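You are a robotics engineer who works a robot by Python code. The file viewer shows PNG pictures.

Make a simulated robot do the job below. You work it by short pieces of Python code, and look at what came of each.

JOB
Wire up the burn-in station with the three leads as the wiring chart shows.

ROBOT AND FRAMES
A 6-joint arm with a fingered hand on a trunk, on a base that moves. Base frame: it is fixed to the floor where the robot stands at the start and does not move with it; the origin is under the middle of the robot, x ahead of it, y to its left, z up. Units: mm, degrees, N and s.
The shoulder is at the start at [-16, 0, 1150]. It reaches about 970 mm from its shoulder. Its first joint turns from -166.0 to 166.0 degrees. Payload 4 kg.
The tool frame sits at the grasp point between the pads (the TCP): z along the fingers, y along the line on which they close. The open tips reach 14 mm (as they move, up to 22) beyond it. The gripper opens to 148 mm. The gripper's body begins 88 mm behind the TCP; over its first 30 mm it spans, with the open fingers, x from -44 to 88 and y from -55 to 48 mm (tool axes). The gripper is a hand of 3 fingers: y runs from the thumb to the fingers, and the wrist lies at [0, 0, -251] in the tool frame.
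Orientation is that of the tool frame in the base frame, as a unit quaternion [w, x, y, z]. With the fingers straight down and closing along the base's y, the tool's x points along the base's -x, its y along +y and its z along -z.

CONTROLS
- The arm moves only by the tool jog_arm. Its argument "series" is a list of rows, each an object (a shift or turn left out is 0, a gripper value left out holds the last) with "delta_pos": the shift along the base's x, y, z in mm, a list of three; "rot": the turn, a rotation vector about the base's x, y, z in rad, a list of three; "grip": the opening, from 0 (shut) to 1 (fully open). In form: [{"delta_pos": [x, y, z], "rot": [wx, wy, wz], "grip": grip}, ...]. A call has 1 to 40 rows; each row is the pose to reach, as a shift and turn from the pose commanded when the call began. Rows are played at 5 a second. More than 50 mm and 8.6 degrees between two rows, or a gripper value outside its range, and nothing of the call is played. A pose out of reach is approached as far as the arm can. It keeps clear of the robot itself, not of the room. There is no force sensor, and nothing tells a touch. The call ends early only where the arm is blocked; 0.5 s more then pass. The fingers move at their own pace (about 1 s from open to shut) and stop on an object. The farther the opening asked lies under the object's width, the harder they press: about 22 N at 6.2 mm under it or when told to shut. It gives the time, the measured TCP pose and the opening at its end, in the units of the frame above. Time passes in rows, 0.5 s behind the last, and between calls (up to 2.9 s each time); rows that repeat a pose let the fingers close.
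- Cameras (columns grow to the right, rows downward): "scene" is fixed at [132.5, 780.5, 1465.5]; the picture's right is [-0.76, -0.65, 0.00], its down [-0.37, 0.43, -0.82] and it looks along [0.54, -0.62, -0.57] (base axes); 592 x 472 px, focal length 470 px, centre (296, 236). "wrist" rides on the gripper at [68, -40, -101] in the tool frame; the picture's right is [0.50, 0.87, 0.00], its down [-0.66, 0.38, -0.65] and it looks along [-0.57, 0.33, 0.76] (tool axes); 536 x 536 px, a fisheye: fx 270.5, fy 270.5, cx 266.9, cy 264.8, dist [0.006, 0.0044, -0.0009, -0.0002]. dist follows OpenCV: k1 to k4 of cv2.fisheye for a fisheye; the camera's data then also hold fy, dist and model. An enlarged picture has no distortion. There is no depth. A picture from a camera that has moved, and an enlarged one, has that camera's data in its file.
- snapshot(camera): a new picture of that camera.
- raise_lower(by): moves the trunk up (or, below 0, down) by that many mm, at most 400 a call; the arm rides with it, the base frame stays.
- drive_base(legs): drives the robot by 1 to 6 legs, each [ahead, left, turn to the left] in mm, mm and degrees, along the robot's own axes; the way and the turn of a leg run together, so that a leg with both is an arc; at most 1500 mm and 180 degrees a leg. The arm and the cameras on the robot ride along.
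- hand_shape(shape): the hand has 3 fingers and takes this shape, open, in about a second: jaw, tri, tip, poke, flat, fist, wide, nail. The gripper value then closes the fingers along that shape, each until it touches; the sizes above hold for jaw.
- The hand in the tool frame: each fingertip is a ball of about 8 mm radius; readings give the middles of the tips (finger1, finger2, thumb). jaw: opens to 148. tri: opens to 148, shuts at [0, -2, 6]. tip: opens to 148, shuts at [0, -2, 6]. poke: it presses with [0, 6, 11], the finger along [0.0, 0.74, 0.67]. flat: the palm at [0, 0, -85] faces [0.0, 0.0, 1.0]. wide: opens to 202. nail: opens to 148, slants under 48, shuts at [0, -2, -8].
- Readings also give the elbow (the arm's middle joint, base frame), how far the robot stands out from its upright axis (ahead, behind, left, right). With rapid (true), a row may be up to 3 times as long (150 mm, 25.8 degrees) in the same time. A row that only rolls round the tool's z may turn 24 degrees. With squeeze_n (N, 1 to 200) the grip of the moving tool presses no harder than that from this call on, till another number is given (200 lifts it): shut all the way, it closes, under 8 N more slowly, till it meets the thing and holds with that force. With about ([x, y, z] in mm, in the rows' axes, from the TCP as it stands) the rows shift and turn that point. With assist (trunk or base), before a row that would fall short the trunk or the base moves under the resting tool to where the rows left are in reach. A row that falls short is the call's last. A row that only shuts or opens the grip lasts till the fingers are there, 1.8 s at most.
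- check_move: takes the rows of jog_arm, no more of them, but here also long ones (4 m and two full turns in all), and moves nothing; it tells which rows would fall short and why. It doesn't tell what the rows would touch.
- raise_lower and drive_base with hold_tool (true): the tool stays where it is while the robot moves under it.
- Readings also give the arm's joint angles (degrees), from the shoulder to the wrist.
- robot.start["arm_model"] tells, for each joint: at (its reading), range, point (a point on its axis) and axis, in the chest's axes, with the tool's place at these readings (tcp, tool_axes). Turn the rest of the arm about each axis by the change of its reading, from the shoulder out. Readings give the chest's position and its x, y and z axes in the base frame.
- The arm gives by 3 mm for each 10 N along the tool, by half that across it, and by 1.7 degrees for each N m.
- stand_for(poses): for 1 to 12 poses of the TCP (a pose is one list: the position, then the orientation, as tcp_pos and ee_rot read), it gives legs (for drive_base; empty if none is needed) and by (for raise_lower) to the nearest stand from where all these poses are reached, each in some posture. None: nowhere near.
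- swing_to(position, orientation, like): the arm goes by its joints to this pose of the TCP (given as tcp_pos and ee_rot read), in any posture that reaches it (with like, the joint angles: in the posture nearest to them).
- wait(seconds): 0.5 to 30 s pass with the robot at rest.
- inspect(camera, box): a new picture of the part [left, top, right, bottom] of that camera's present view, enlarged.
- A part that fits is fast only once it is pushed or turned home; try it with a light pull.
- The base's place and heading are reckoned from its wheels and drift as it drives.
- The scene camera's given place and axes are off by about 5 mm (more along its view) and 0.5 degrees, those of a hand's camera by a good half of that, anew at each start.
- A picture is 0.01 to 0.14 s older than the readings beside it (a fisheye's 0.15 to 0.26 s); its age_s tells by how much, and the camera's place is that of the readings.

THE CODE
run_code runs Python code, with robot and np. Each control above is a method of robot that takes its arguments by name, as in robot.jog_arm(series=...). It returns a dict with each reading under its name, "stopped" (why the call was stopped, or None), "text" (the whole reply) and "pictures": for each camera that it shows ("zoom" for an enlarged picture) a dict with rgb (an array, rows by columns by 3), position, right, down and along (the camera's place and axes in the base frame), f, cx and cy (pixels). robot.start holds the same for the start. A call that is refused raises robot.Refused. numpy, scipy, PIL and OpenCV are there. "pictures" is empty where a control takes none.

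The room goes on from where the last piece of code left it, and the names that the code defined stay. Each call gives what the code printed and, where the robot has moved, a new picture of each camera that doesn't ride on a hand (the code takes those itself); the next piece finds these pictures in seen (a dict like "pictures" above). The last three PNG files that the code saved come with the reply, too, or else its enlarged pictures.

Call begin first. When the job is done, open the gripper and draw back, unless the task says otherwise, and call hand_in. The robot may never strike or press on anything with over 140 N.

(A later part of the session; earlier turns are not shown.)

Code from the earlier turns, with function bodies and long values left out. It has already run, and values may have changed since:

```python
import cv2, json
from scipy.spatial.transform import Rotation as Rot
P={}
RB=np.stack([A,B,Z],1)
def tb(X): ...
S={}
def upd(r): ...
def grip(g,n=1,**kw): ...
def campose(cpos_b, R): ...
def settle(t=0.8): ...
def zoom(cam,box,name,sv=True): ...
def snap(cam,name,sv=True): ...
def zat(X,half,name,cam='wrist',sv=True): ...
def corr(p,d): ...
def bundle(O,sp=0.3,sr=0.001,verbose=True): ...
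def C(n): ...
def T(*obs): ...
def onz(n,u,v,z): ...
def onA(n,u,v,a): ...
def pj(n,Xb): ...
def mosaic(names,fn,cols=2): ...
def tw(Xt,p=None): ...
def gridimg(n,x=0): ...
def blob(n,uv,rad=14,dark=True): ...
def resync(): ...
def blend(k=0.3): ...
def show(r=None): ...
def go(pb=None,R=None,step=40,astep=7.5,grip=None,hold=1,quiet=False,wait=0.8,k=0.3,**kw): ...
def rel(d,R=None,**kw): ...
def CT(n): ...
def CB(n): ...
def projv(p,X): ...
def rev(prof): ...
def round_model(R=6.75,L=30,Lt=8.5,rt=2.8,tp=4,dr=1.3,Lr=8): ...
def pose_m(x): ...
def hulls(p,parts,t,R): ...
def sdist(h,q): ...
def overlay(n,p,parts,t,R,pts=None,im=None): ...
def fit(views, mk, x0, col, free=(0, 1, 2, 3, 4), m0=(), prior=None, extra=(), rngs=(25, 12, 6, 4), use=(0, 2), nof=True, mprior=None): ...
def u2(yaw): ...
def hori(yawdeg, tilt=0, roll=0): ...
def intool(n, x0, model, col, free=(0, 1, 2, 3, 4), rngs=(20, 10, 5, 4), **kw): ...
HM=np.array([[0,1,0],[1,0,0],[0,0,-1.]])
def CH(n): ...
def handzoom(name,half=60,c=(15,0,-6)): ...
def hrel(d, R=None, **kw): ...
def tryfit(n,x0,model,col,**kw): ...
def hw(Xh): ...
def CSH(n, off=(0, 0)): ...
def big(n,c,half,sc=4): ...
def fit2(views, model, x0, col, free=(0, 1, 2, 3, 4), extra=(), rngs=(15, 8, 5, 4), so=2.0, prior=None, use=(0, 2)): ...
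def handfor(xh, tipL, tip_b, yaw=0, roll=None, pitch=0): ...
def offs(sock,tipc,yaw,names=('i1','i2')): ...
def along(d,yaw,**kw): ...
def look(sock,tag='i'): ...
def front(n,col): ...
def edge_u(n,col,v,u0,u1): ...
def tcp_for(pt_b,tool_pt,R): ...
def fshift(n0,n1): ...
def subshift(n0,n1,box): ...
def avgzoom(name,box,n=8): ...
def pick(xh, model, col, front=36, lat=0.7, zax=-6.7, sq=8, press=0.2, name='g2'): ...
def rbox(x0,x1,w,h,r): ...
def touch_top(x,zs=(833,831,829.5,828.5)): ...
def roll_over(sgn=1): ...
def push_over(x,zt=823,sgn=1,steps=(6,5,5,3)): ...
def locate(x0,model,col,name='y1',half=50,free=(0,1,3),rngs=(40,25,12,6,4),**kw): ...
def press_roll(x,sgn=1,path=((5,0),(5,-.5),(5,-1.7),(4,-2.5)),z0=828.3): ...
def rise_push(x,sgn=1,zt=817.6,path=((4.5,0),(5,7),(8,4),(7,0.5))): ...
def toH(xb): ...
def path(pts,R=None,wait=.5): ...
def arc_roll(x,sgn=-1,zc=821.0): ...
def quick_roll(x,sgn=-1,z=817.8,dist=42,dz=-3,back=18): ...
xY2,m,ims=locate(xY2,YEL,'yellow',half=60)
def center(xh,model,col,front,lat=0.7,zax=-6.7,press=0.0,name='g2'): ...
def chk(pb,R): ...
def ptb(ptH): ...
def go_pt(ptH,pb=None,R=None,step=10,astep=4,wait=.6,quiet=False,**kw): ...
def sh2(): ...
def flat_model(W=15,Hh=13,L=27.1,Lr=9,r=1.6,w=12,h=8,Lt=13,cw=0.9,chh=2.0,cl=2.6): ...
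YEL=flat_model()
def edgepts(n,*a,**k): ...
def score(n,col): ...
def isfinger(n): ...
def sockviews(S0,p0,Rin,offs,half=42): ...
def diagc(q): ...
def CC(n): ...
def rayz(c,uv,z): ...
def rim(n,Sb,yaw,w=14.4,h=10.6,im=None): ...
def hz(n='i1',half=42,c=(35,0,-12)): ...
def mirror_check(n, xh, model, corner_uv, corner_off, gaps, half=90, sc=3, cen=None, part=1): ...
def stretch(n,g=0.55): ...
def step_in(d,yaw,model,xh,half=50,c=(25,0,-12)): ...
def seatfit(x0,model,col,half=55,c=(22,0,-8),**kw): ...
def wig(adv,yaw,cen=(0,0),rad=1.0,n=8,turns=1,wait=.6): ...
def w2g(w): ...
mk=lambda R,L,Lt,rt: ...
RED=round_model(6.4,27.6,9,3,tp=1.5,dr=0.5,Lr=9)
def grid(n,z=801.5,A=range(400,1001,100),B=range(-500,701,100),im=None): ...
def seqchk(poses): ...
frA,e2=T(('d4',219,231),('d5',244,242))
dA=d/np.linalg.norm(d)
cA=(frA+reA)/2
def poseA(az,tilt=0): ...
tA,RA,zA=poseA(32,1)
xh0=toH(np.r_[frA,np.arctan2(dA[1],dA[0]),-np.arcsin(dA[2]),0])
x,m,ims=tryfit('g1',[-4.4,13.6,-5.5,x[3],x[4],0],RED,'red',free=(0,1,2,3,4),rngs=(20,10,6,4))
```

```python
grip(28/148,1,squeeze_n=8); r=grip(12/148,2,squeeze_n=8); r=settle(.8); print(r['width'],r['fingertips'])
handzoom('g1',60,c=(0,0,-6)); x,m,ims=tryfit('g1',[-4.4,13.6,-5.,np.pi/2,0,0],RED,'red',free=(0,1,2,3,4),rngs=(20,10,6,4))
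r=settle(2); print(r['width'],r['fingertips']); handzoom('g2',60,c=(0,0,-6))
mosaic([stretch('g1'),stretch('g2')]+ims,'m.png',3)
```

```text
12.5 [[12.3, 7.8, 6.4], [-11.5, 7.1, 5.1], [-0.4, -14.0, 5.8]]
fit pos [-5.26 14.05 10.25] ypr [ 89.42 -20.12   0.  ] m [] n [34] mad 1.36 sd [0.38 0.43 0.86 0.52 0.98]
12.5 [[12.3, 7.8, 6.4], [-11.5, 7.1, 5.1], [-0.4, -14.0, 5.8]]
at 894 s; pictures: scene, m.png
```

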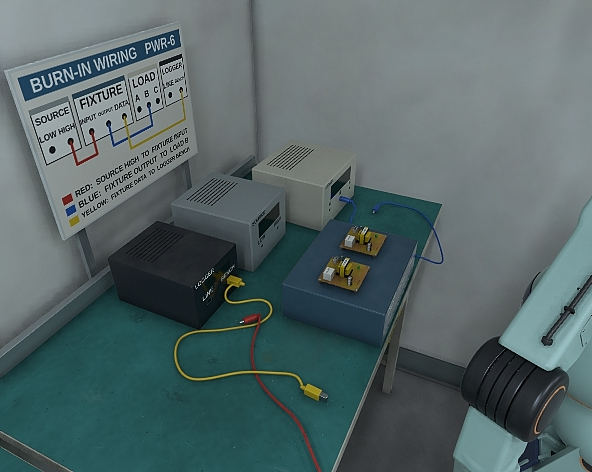

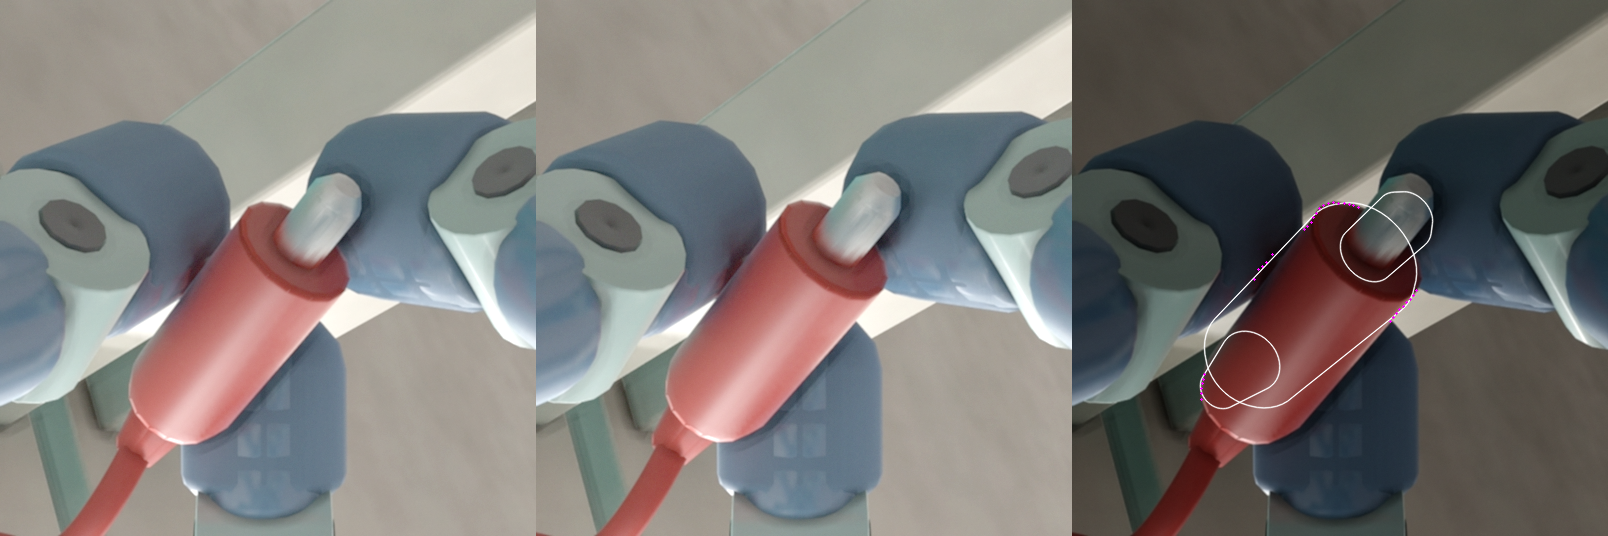

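```python
grip(45/148,2); hrel([0,0,35],step=8,wait=1.5,quiet=True)
hrel([0,-40,0],step=10,wait=1.5)
handzoom('c1',90,c=(0,0,-35))
hrel([25,0,0],step=10,wait=1.0,quiet=True); handzoom('c2',90,c=(-25,0,-35)); hrel([-25,0,0],step=10,wait=.6,quiet=True)
mosaic([stretch('c1'),stretch('c2')],'m.png',2)
```

```text
t 900.8 tcp [393.79 395.58 656.1 ] err [0.36 1.96 0.14] rot err [-0.04 -0.16  0.18] y [-0.5   0.79 -0.34] z [0.83 0.55 0.08] w 45.5 stop None J [-69.0, 108.7, 0.0, 80.5, -143.6, 106.7, 72.0]
at 904 s; pictures: scene, m.png
```

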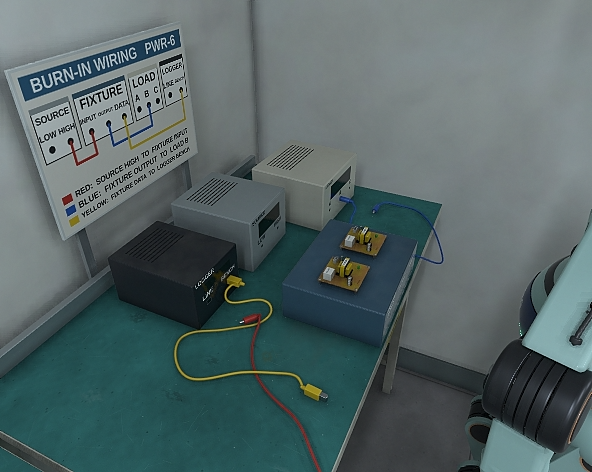

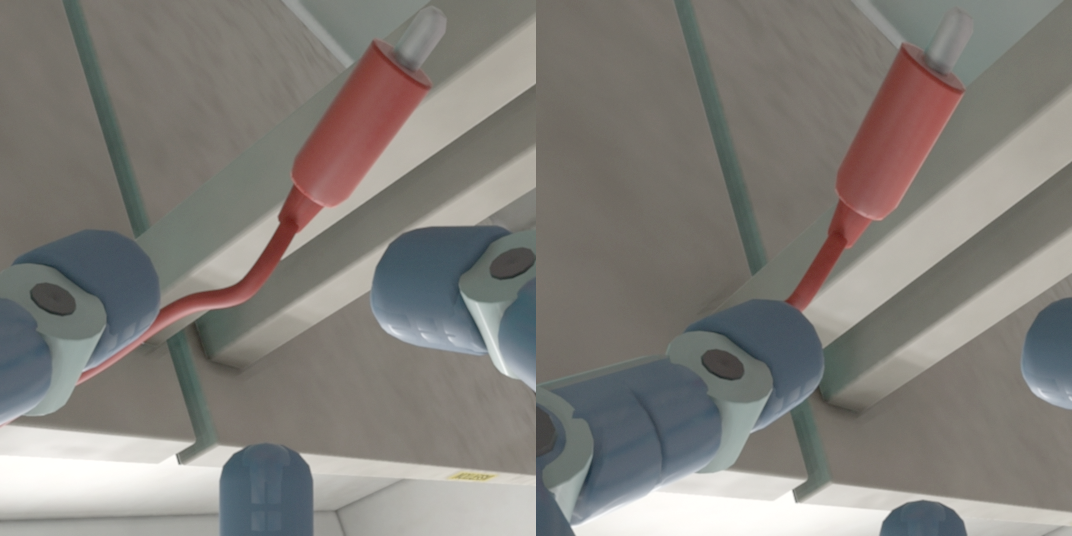

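```python
x,m,ims=tryfit('c1',[-4.4,53,-40,np.pi/2,0,0],RED,'red',free=(0,1,2,3,4),rngs=(40,20,10,6,4))
t_,R_=pose_m(x); relE=t_+R_@[-36.6,0,0]; print('relief end in H',relE)
hrel([relE[0]+1,0,relE[2]-12],step=8,wait=1.0)
handzoom('c1',80,c=(0,0,0))
r=grip(0,3,squeeze_n=12); r=settle(.6); print(r['width'],r['fingertips'])
handzoom('c2',80,c=(0,0,0))
mosaic([stretch('c1'),stretch('c2')],'m.png',2)
```

```text
fit pos [ -3.44  53.5  -30.47] ypr [87.61 -0.82  0.  ] m [] n [86] mad 0.19 sd [0.25 0.11 0.86 0.73 2.46]
relief end in H [ -4.97  16.94 -31.  ]
t 907.2 tcp [430.38 415.05 660.8 ] err [-0.75  0.87  0.33] rot err [-0.04 -0.16  0.18] y [-0.5   0.79 -0.34] z [0.83 0.55 0.08] w 45.5 stop None J [-64.6, 107.2, 0.0, 77.1, -148.8, 102.9, 68.7]
0.2 [[5.7, 5.4, 8.1], [-6.2, 5.3, 7.9], [-0.2, -4.0, 8.2]]
at 910 s; pictures: scene, m.png
```

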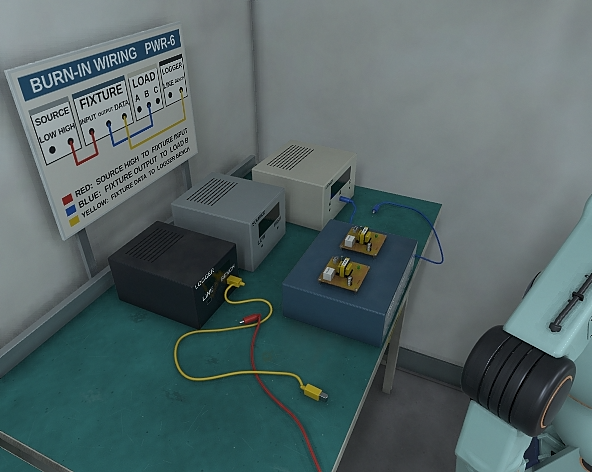

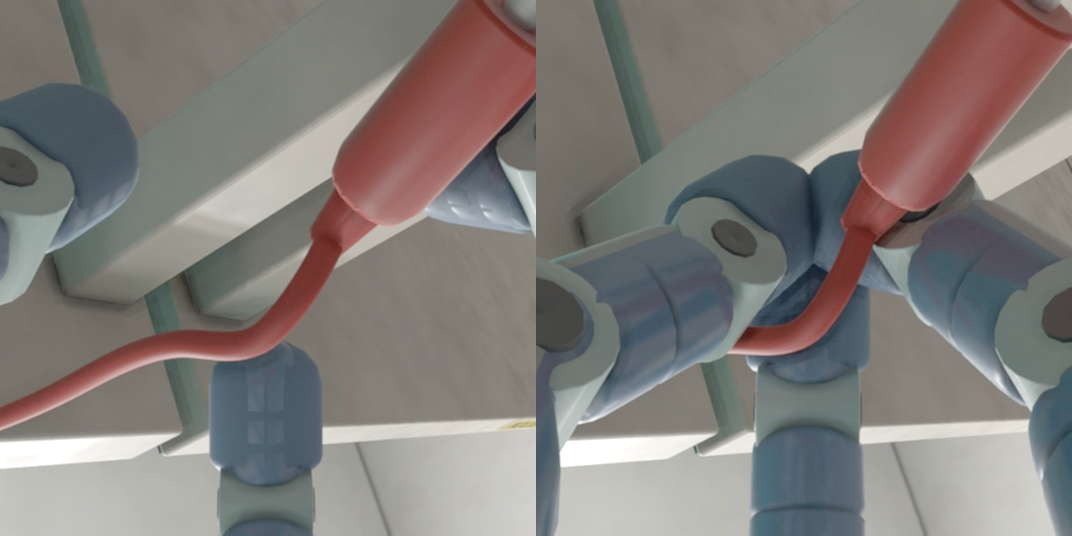

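```python
print(seqchk([([390,395,670],hori(120,0,-80)),([370,385,740],hori(120,0,-50)),([375,390,830],hori(120,0,-20)),([420,400,930],hori(120))]))
go([390,395,670],hori(120,0,-80),step=10,astep=4,wait=0,quiet=True)
go([370,385,740],hori(120,0,-50),step=10,astep=4,wait=.8)
snap('wrist','w',False); a=stretch('w')
go([375,390,830],hori(120,0,-22),step=10,astep=2.5,wait=.8)
snap('wrist','w',False)
mosaic([a,stretch('w')],'m.png',2)
```

```text
every row is in reach
fingertips at the last pose, as now bent (base frame): [[285.0, 500.0, 922.0], [294.0, 508.0, 922.0], [296.0, 498.0, 922.0]]
t 917.1 tcp [369.04 385.1  740.2 ] err [-0.96  0.1   0.2 ] rot err [ 0.07 -0.21 -0.14] y [-0.5   0.87 -0.  ] z [ 0.67  0.38 -0.64] w 0.2 stop None J [-72.4, 67.6, 0.0, 119.8, -138.3, 60.8, 92.4]
t 921.0 tcp [374.87 392.37 830.5 ] err [-0.13  2.37  0.5 ] rot err [0.03 0.06 0.09] y [-0.5   0.87  0.  ] z [ 0.32  0.19 -0.93] w 0.2 stop None J [-65.1, 43.3, 0.0, 118.1, -98.4, 17.7, 40.3]
at 921 s; pictures: scene, m.png
```

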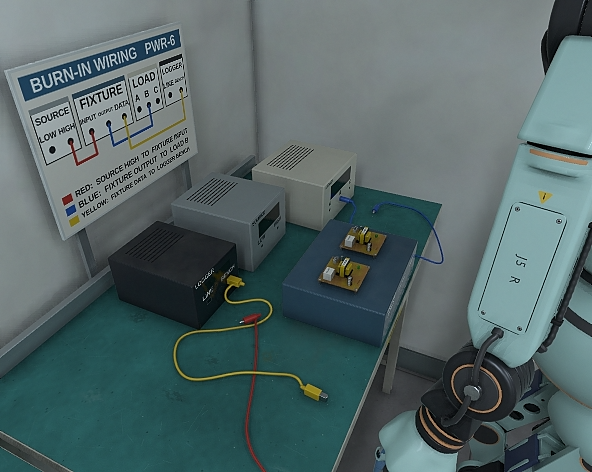

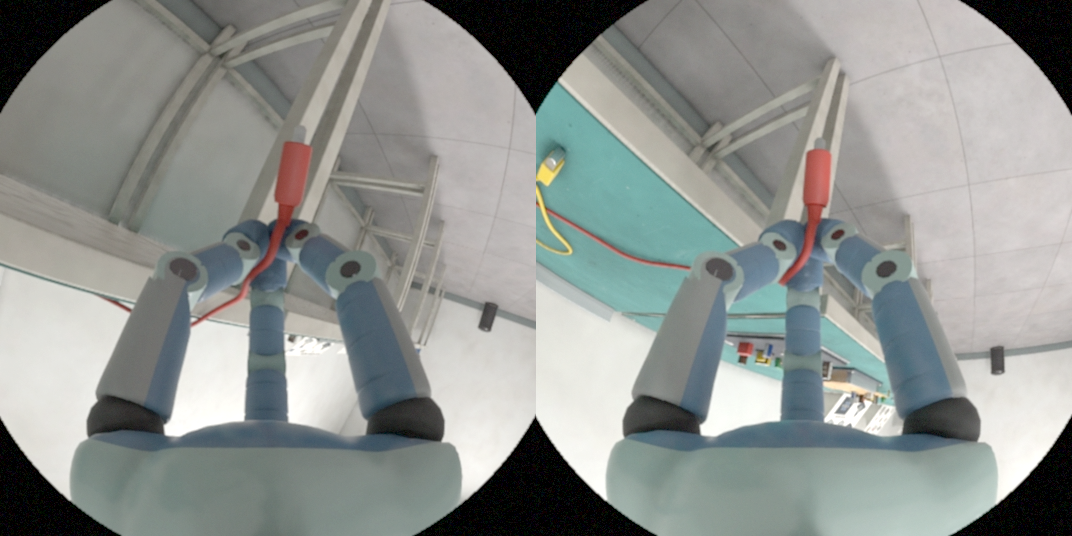

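```python
go([400,395,900],hori(120,0,-10),step=10,astep=2,wait=0,quiet=True)
go([540,440,910],hori(100),step=12,astep=2.5,wait=.8)
snap('wrist','w',False)
mosaic([cv2.resize(grid('w'),None,fx=1.5,fy=1.5)],'m.png',1)
```

```text
t 926.8 tcp [540.03 440.83 910.  ] err [0.03 0.83 0.  ] rot err [0.   0.   0.13] y [-0.18  0.98  0.  ] z [ 0.  0. -1.] w 0.2 stop None J [-49.4, 53.1, 0.0, 67.0, -5.4, 56.2, -47.6]
at 927 s; pictures: scene, m.png
```

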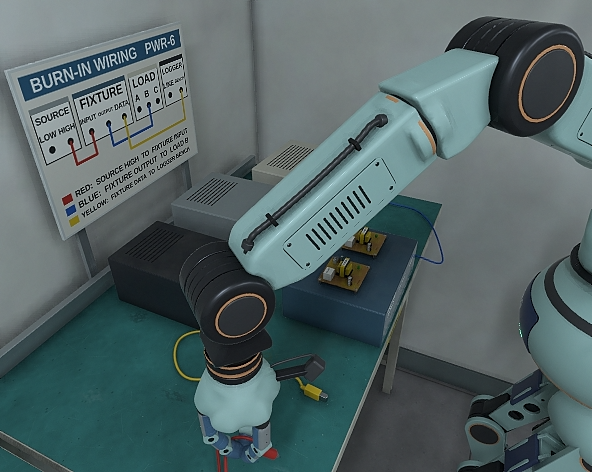

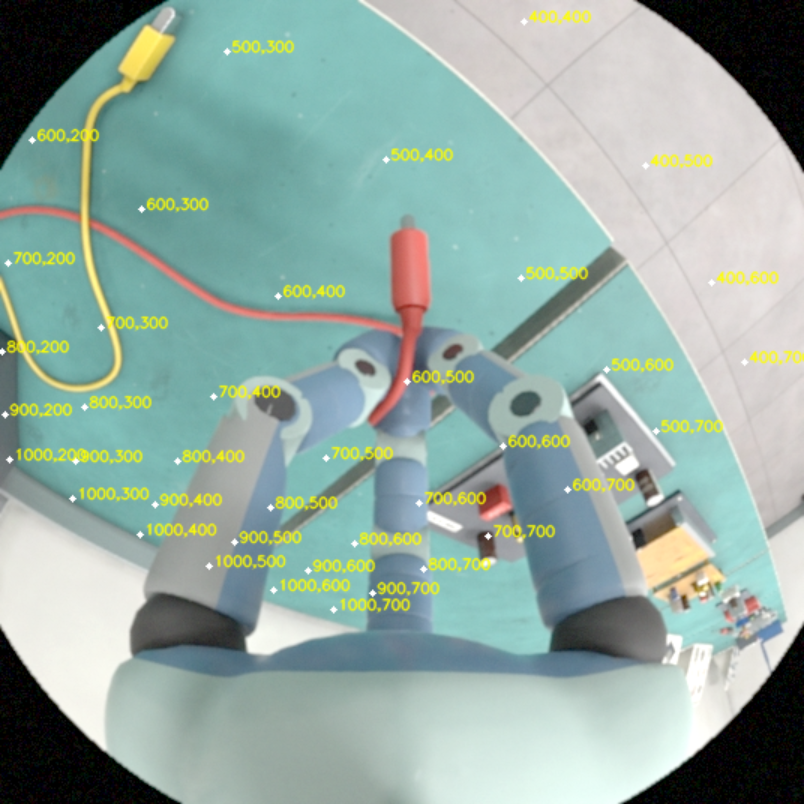

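```python
go([620,460,910],hori(20),step=10,astep=6,wait=0,quiet=True)
go([720,460,880],hori(-70),step=10,astep=6,wait=.8)
snap('wrist','w',False)
mosaic([cv2.resize(grid('w'),None,fx=1.5,fy=1.5)],'m.png',1)
```

```text
t 932.2 tcp [638.33 458.2  904.1 ] err [-81.67  -1.8   24.1 ] rot err [ 0.24  0.13 71.98] y [ 1.    0.03 -0.  ] z [-0.  0. -1.] w 0.2 stop None J [-44.3, 81.9, 0.0, 7.4, -3.9, 86.7, 42.6]
at 932 s; pictures: scene, m.png
```

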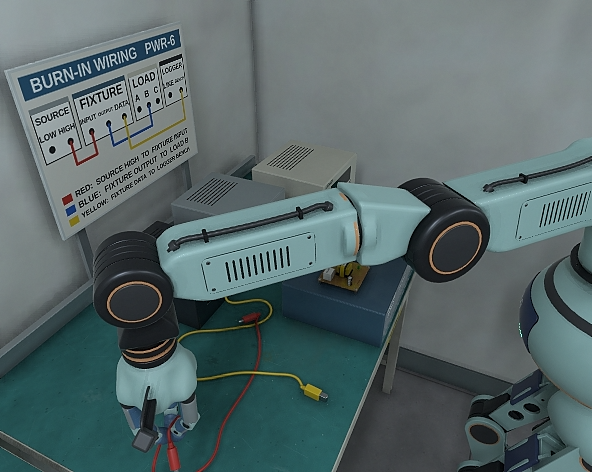

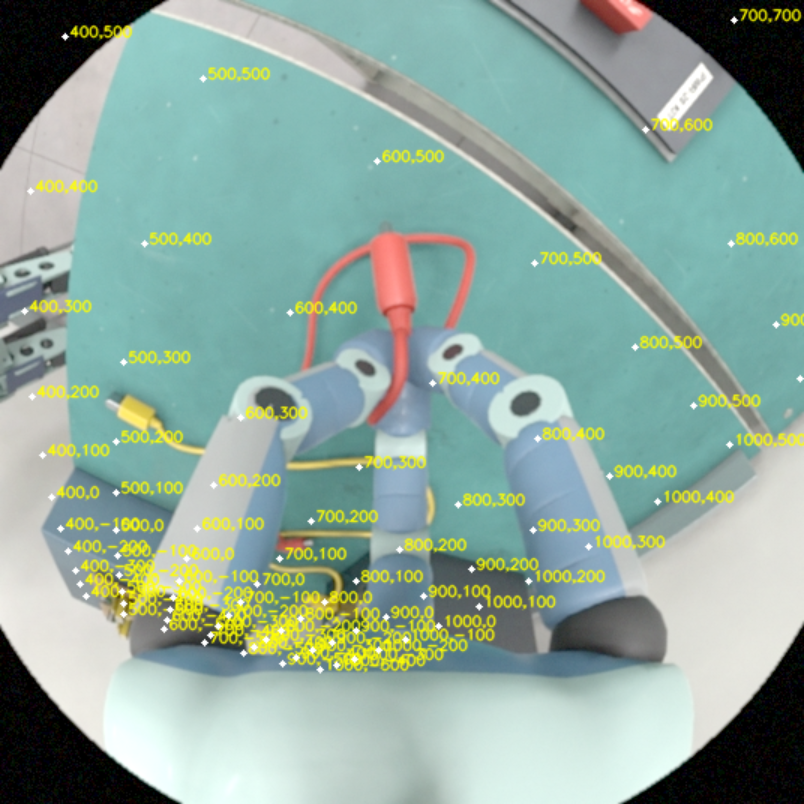

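```python
resync(); print(tb(S['cp']))
go([630,435,895],hori(80),step=10,astep=6,wait=0,quiet=True)
go([655,405,870],hori(160),step=10,astep=6,wait=.8)
snap('wrist','w',False)
mosaic([cv2.resize(grid('w'),None,fx=1.5,fy=1.5)],'m.png',1)
```

```text
[638.33 458.2  904.1 ]
t 939.3 tcp [655.93 404.58 869.4 ] err [ 0.93 -0.42 -0.6 ] rot err [0.36 0.05 0.11] y [-0.94  0.34  0.  ] z [-0.    0.01 -1.  ] w 0.2 stop None J [-40.0, 67.9, 0.0, 41.8, -3.7, 65.7, -118.4]
at 939 s; pictures: scene, m.png
```

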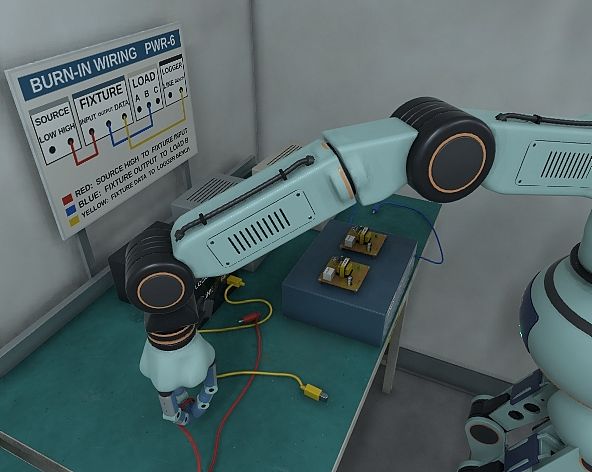

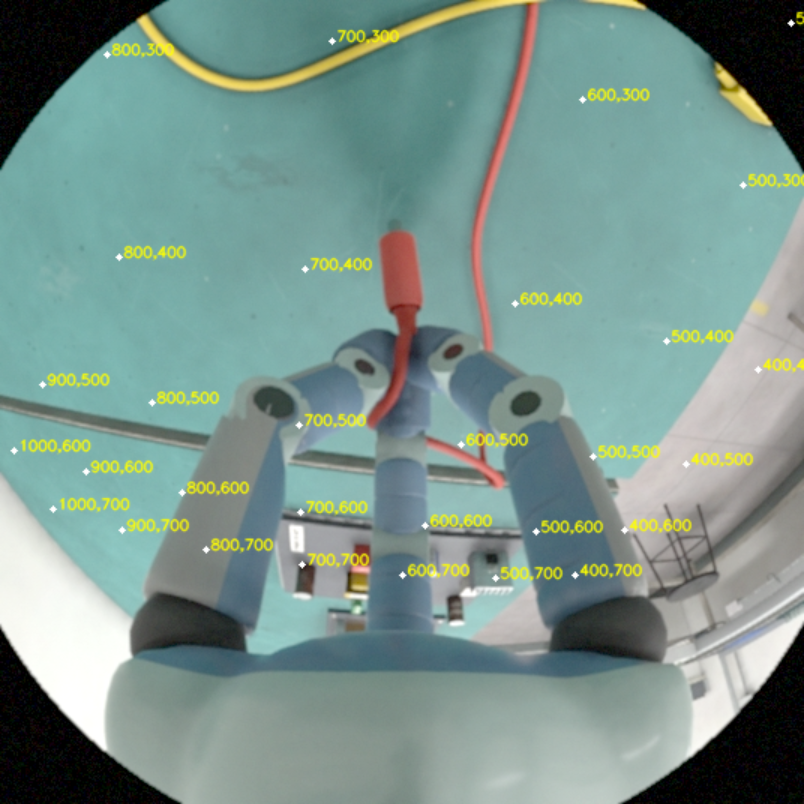

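```python
go([660,400,819],hori(160),step=8,wait=.5,quiet=True)
for w in [12,24,40,62]: grip(w/148,1)
settle(.6); snap('wrist','w',False); a=stretch('w')
rel([0,0,40],step=8,wait=.6,quiet=True); snap('wrist','w',False)
mosaic([a,stretch('w')],'m.png',2)
```

```text
at 948 s; pictures: scene, m.png
```

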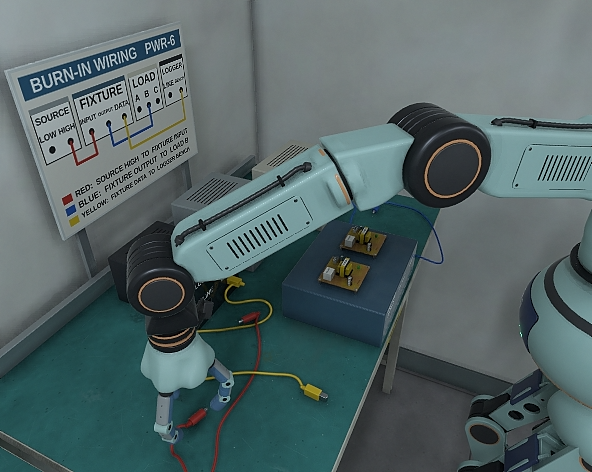

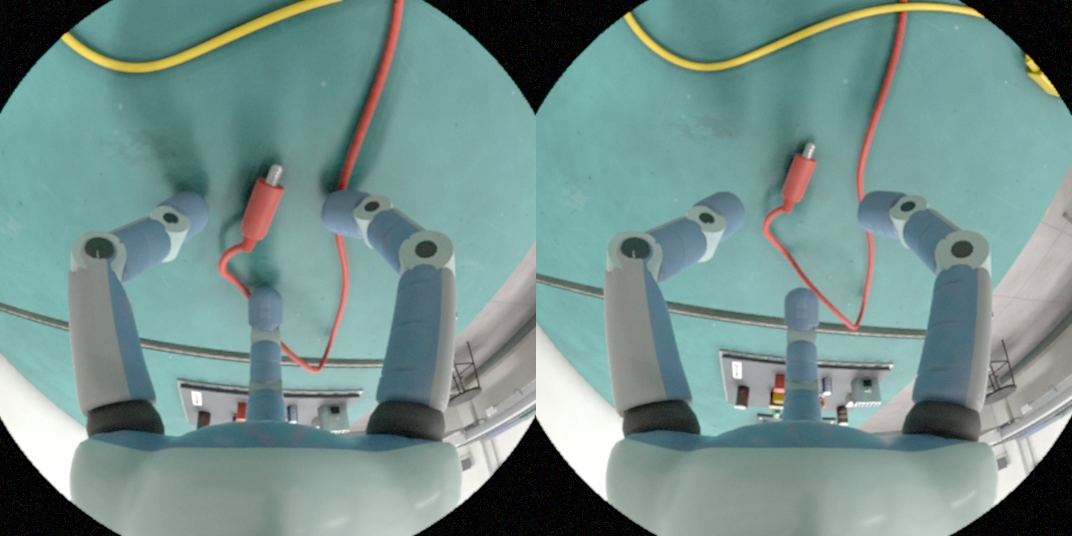

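```python
go([620,340,950],hori(110),quiet=True,wait=0)
go([670,170,950],hori(40),wait=.8)
grip(28/148,1); settle(.5)
snap('wrist','w',False); zat([690,170,805],110,'b1',sv=False)
mosaic([stretch('w'),stretch('b1')],'m.png',2)
```

```text
t 953.1 tcp [669.95 170.86 949.4 ] err [-0.05  0.86 -0.6 ] rot err [0.22 0.13 0.03] y [0.77 0.64 0.  ] z [-0.  0. -1.] w 62.0 stop None J [-21.7, 40.3, 0.0, 82.6, -2.3, 51.7, -16.8]
at 955 s; pictures: scene, m.png
```

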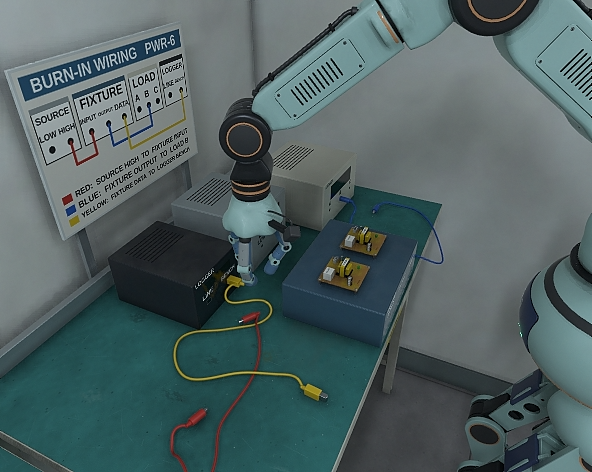

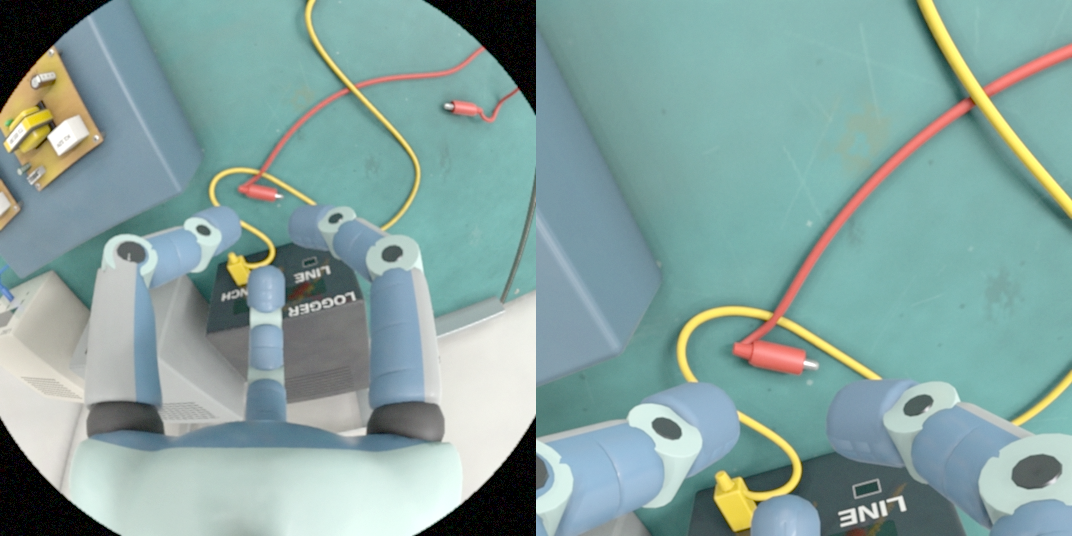

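```python
print(xY2)
go([600,230,930],hori(110),quiet=True,wait=0)
go([535,265,865],hori(182),wait=.8)
xh0=toH(np.r_[508,264,809,np.radians(182),0,np.pi/2]); print(xh0)
handzoom('g1',60,c=(15,0,-56))
x,m,ims=tryfit('g1',xh0,YEL,'yellow',free=(0,1,3),rngs=(40,25,12,6,4))
mosaic([stretch('g1')]+ims,'m.png',2)
```

```text
[508.17 264.5  809.     3.17   0.     1.57]
t 960.9 tcp [535.51 265.06 864.9 ] err [ 0.51  0.06 -0.1 ] rot err [ 0.09  0.07 -0.02] y [-1.   -0.03  0.  ] z [-0.  0. -1.] w 27.4 stop None J [-36.8, 41.4, 0.0, 100.6, -6.2, 33.6, -139.9]
[ 27.15   0.1  -55.98   0.     0.     1.57]
fit pos [ 26.89   1.35 -55.98] ypr [-7.14  0.02 90.03] m [] n [79] mad 0.47 sd [0.06 0.07 0.25]
at 961 s; pictures: scene, m.png
```

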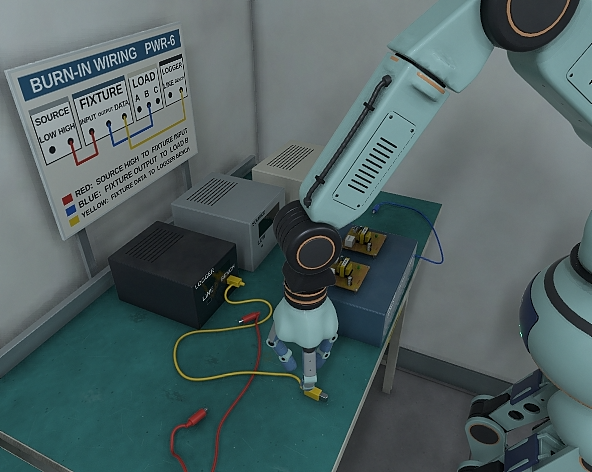

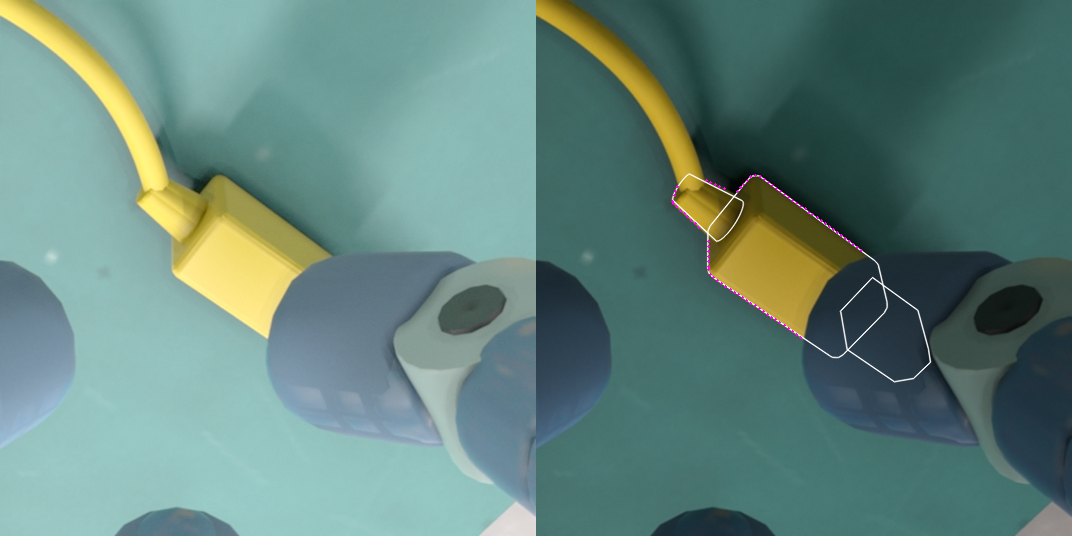

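```python
xh,ims=center(x,YEL,'yellow',28.5,lat=0.3,zax=-6.6)
handzoom('g2',50,c=(18,0,-6)); x,m,im2=tryfit('g2',[28.5,0.3,-6.6,0,0,np.pi/2],YEL,'yellow',free=(0,1,2,3))
mosaic(ims+im2,'m.png',2)
```

```text
fit pos [29.04  0.43 -9.67] ypr [-0.11  0.   90.03] m [] n [86] mad 0.23 sd [0.09 0.14 0.19 0.18]
t 967.6 tcp [536.59 260.49 815.1 ] err [0.42 0.06 0.07] rot err [0.19 0.13 0.02] y [-1.    0.09  0.  ] z [-0.  0. -1.] w 27.2 stop None J [-36.0, 47.2, 0.0, 99.5, -7.0, 28.7, -132.8]
fit pos [28.94  0.89 -6.75] ypr [-0.27  0.   90.  ] m [] n [84] mad 0.17 sd [0.06 0.1  0.13 0.13]
at 968 s; pictures: scene, m.png
```

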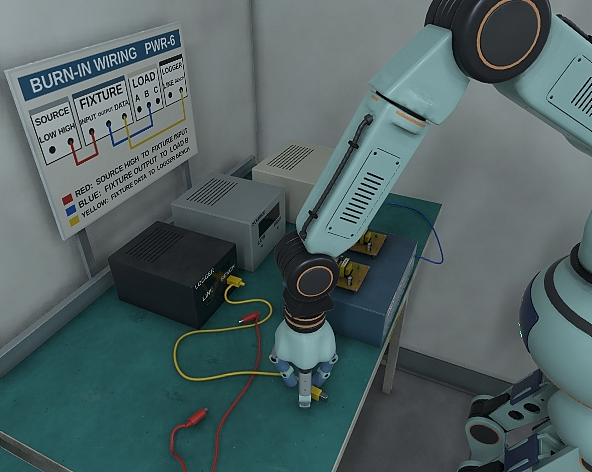

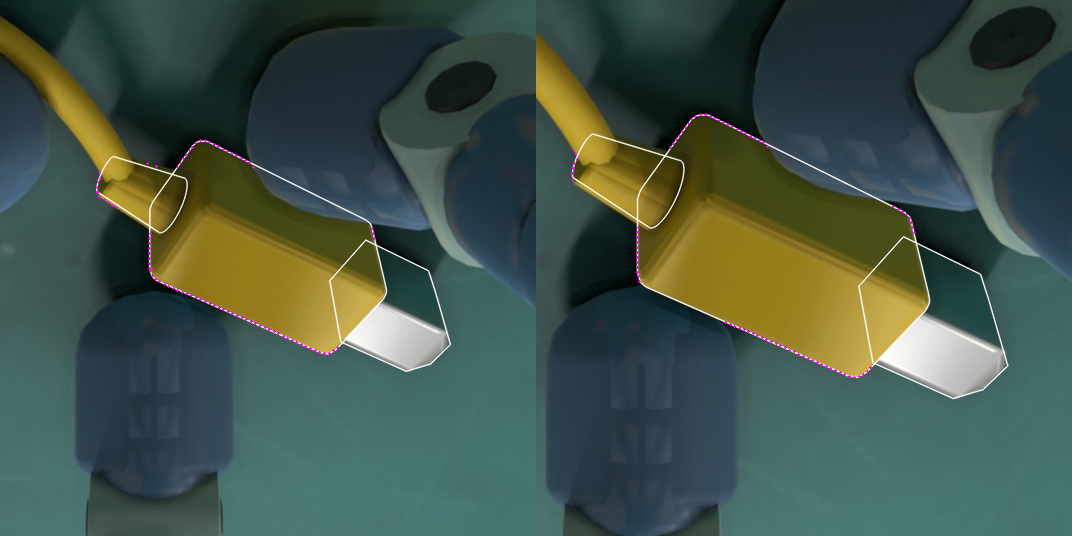

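```python
grip(20/148,1,squeeze_n=14); r=grip(12/148,2,squeeze_n=14); r=settle(.5); print(r['width'],r['fingertips'])
handzoom('g2',50,c=(18,0,-6)); a=stretch('g2')
r=rel([0,0,15],step=3,wait=.6,quiet=True); print(r['width'],r['fingertips'])
hz('i1',50,(20,0,-6)); x,m,ims=tryfit('i1',[29,0.5,-7,0,0,np.pi/2],YEL,'yellow',free=(0,1,2,3,4))
mosaic([a,stretch('i1')]+ims,'m.png',3)
```

```text
17.1 [[10.8, 5.4, 3.8], [-12.9, 5.2, 4.6], [-0.9, -13.3, 3.8]]
17.1 [[10.8, 5.4, 3.8], [-12.9, 5.2, 4.6], [-0.9, -13.3, 3.8]]
fit pos [ 31.32  -3.59 -10.33] ypr [ 3.55 -3.96 90.  ] m [] n [48] mad 0.21 sd [0.41 0.44 0.55 1.29 1.82]
at 972 s; pictures: scene, m.png
```

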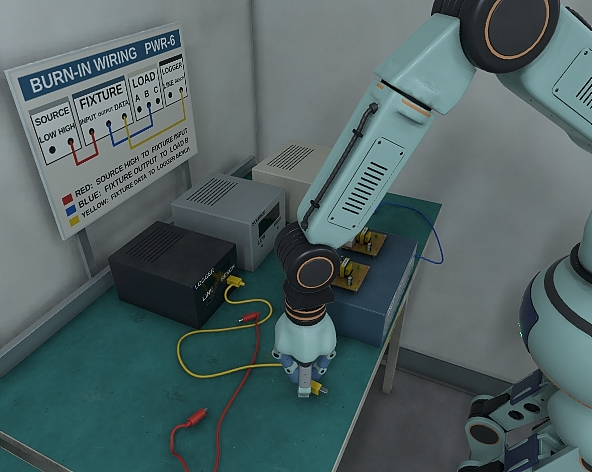

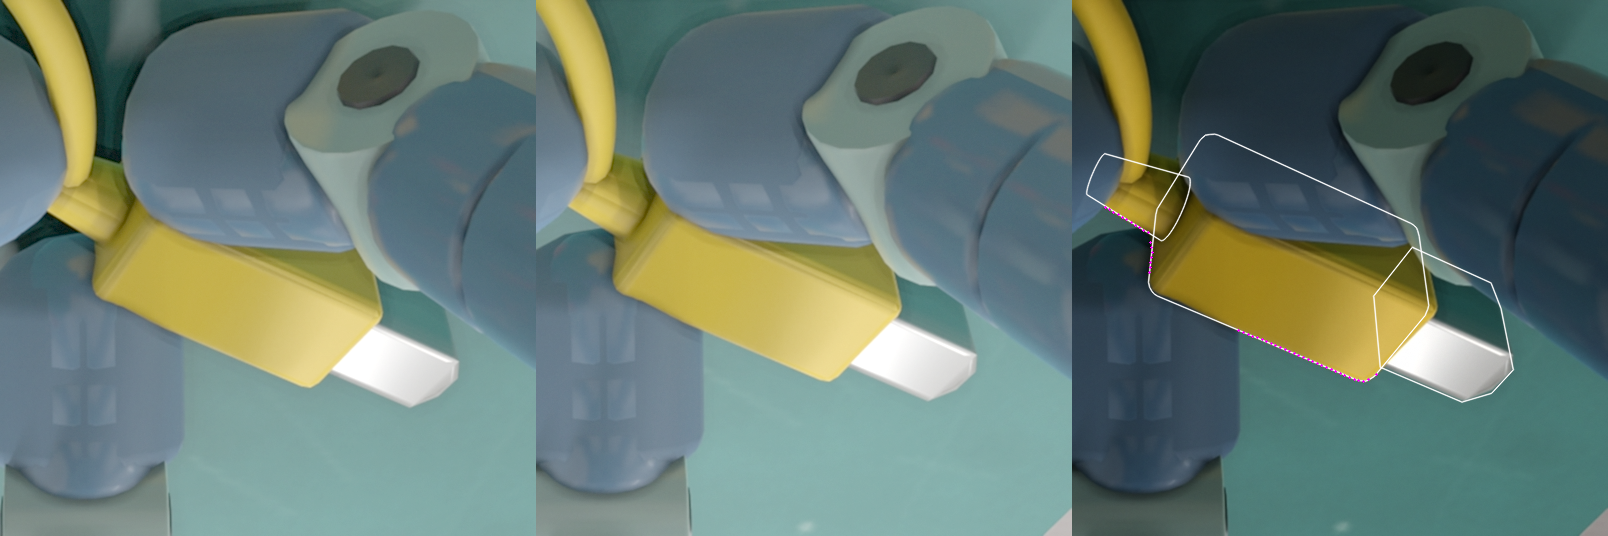

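```python
tipH=np.array([42.5,-1,-6.5]); print(ptb(tipH))
def hp(ptH,pb,R): return np.array(pb,float)-RB.T@R@HM@ptH
for h in [180,190]:
    seq=[(hp(tipH,[505,245,830],hori(h,-t,r)),hori(h,-t,r)) for t,r in [(0,0),(25,0),(50,0),(78,0),(78,12),(78,24)]]
    print(h,seqchk(seq).split('\n')[0])
```

```text
[493.93 265.23 823.53]
180 every row is in reach
190 every row is in reach
at 972 s; pictures: scene
```

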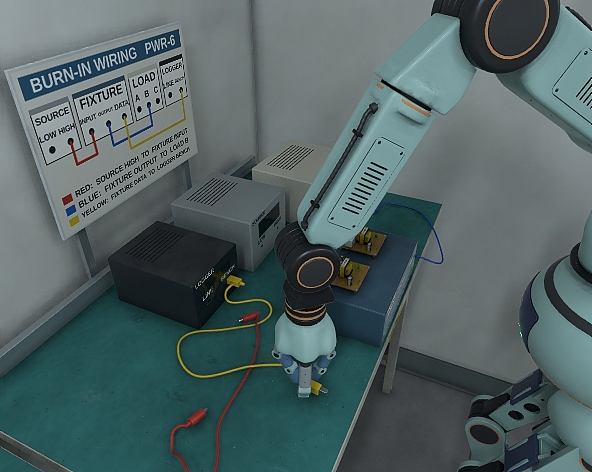

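```python
go_pt(tipH,[500,250,820],hori(180,-30),astep=3,wait=0,quiet=True)
go_pt(tipH,[500,245,818],hori(180,-78),astep=3,wait=0)
go_pt(tipH,[500,245,816],hori(180,-78,23),astep=3,wait=.8)
hz('i1',50,(20,0,-6)); zat([495,255,835],30,'s1','scene',False)
mosaic([stretch('i1'),P['s1']['rgb']],'m.png',2)
```

```text
t 978.5 tcp [502.07 243.86 861.4 ] err [-0.41 -0.14  0.48] rot err [-0.05  0.24  0.25] y [-0.21 -0.   -0.98] z [ 0.98  0.   -0.21] w 17.1 stop None J [-61.3, 64.8, 0.0, 125.3, -119.2, 88.6, 8.9]
t 981.3 tcp [502.75 258.95 855.9 ] err [ 0.27 -1.9  -0.  ] rot err [ 0.28  0.   -0.4 ] y [-0.21 -0.38 -0.9 ] z [ 0.98 -0.09 -0.19] w 17.1 stop None J [-63.9, 66.2, 0.0, 118.7, -111.3, 86.5, -18.2]
at 981 s; pictures: scene, m.png
```

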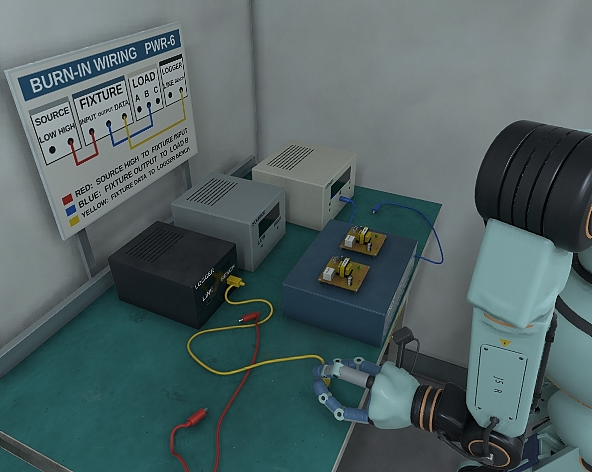

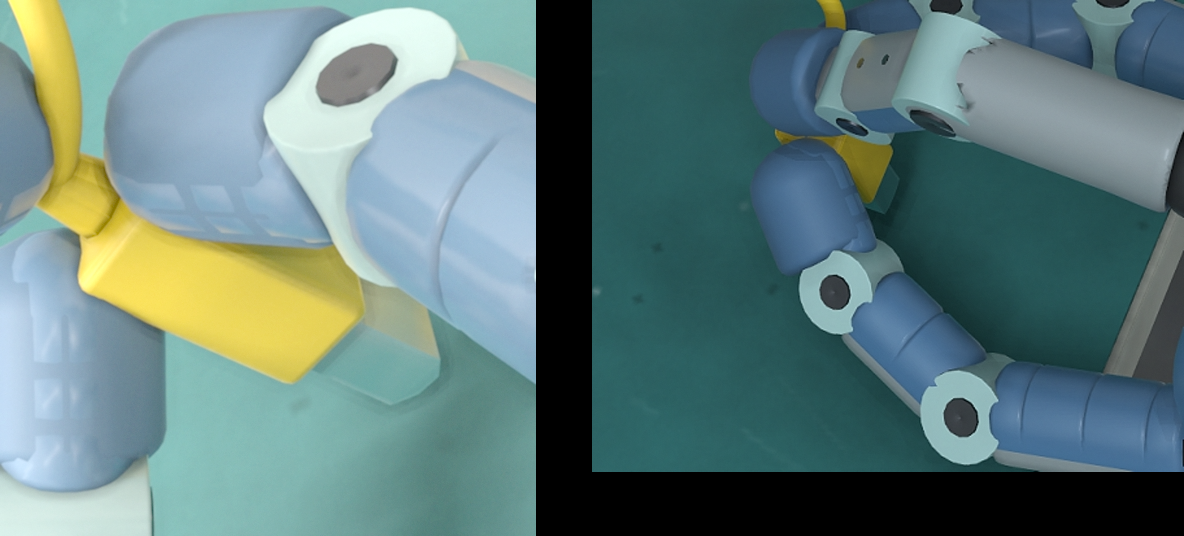

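```python
ims=[]
for z in [807,804.5,803]:
    r=go_pt(tipH,[495,245,z],hori(180,-78,24),step=3,wait=.6); print(r['fingertips'])
    hz('i1',36,(30,0,-6)); ims.append(stretch('i1'))
mosaic(ims,'m.png',3)
```

```text
t 983.1 tcp [498.39 260.41 847.7 ] err [ 0.91 -1.13  1.08] rot err [ 0.04  0.05 -0.29] y [-0.21 -0.4  -0.89] z [ 0.98 -0.09 -0.19] w 17.1 stop None J [-64.6, 67.8, 0.0, 117.5, -110.4, 86.7, -18.8]
[[10.8, 5.4, 3.8], [-12.9, 5.2, 4.6], [0.2, -12.4, 4.2]]
t 984.5 tcp [499.17 260.61 844.5 ] err [ 1.69 -0.94  0.38] rot err [ 0.04  0.05 -0.29] y [-0.21 -0.4  -0.89] z [ 0.98 -0.09 -0.19] w 17.1 stop None J [-64.5, 68.2, 0.0, 117.3, -110.5, 86.7, -18.7]
[[10.8, 5.4, 3.8], [-12.9, 5.2, 4.6], [0.2, -12.4, 4.2]]
t 985.6 tcp [497.65 261.46 843.2 ] err [ 0.17 -0.09  0.58] rot err [ 0.04  0.05 -0.29] y [-0.21 -0.4  -0.89] z [ 0.98 -0.09 -0.19] w 17.1 stop None J [-64.6, 68.5, 0.0, 117.0, -110.4, 86.7, -18.7]
[[10.8, 5.4, 3.8], [-12.9, 5.2, 4.6], [0.2, -12.4, 4.2]]
at 986 s; pictures: scene, m.png
```

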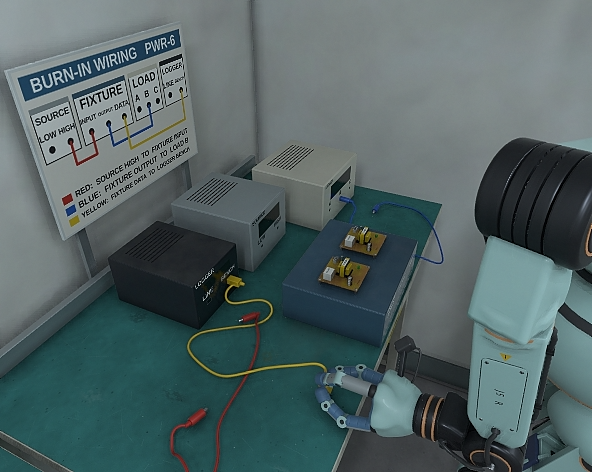

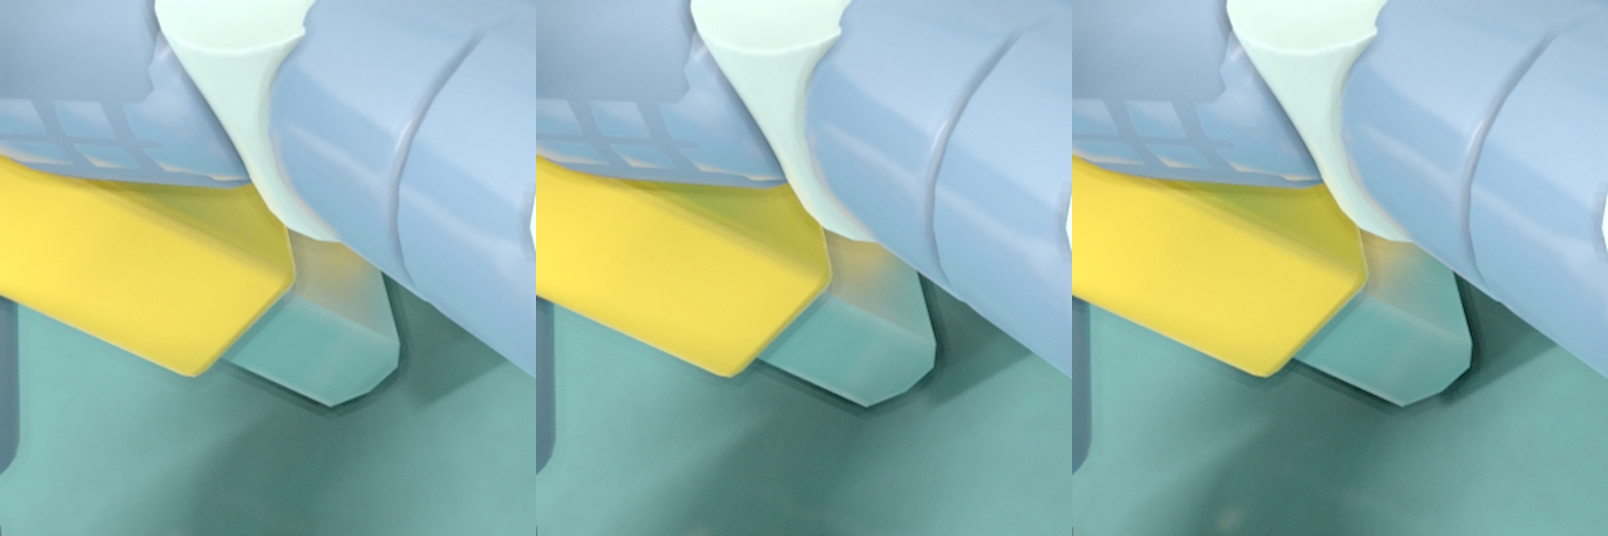

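```python
r=go_pt(tipH,[487,245,803.2],hori(180,-78,31),step=3,astep=2,wait=.6); print(r['fingertips'])
r=go_pt(tipH,[487,245,802.2],None,step=3,wait=.6); print(r['fingertips'])
hz('i1',50,(22,0,-6)); ims=[stretch('i1')]
r=grip(19/148,2); settle(.5); print(r['fingertips'])
hz('i1',50,(22,0,-6)); ims.append(stretch('i1'))
zat([490,260,825],24,'s1','scene',False)
mosaic(ims+[P['s1']['rgb']],'m.png',3)
```

```text
t 987.5 tcp [489.53 265.45 839.1 ] err [ 0.05 -0.8  -1.41] rot err [ 0.15  0.17 -0.27] y [-0.21 -0.5  -0.84] z [ 0.98 -0.11 -0.18] w 16.6 stop None J [-66.3, 69.2, 0.0, 115.5, -107.3, 86.7, -26.2]
[[10.8, 5.4, 3.8], [-11.6, 3.9, 3.9], [0.3, -12.7, 4.4]]
t 988.5 tcp [489.63 265.42 838.9 ] err [ 0.15 -0.83 -0.61] rot err [ 0.18  0.31 -0.19] y [-0.21 -0.5  -0.84] z [ 0.98 -0.11 -0.18] w 16.5 stop None J [-66.2, 69.1, 0.0, 115.6, -107.4, 86.6, -26.2]
[[10.8, 5.4, 3.8], [-11.6, 3.9, 3.9], [0.3, -12.7, 4.4]]
[[16.0, 9.9, 5.6], [-12.8, 5.8, 4.5], [-0.4, -18.5, 6.4]]
at 990 s; pictures: scene, m.png
```

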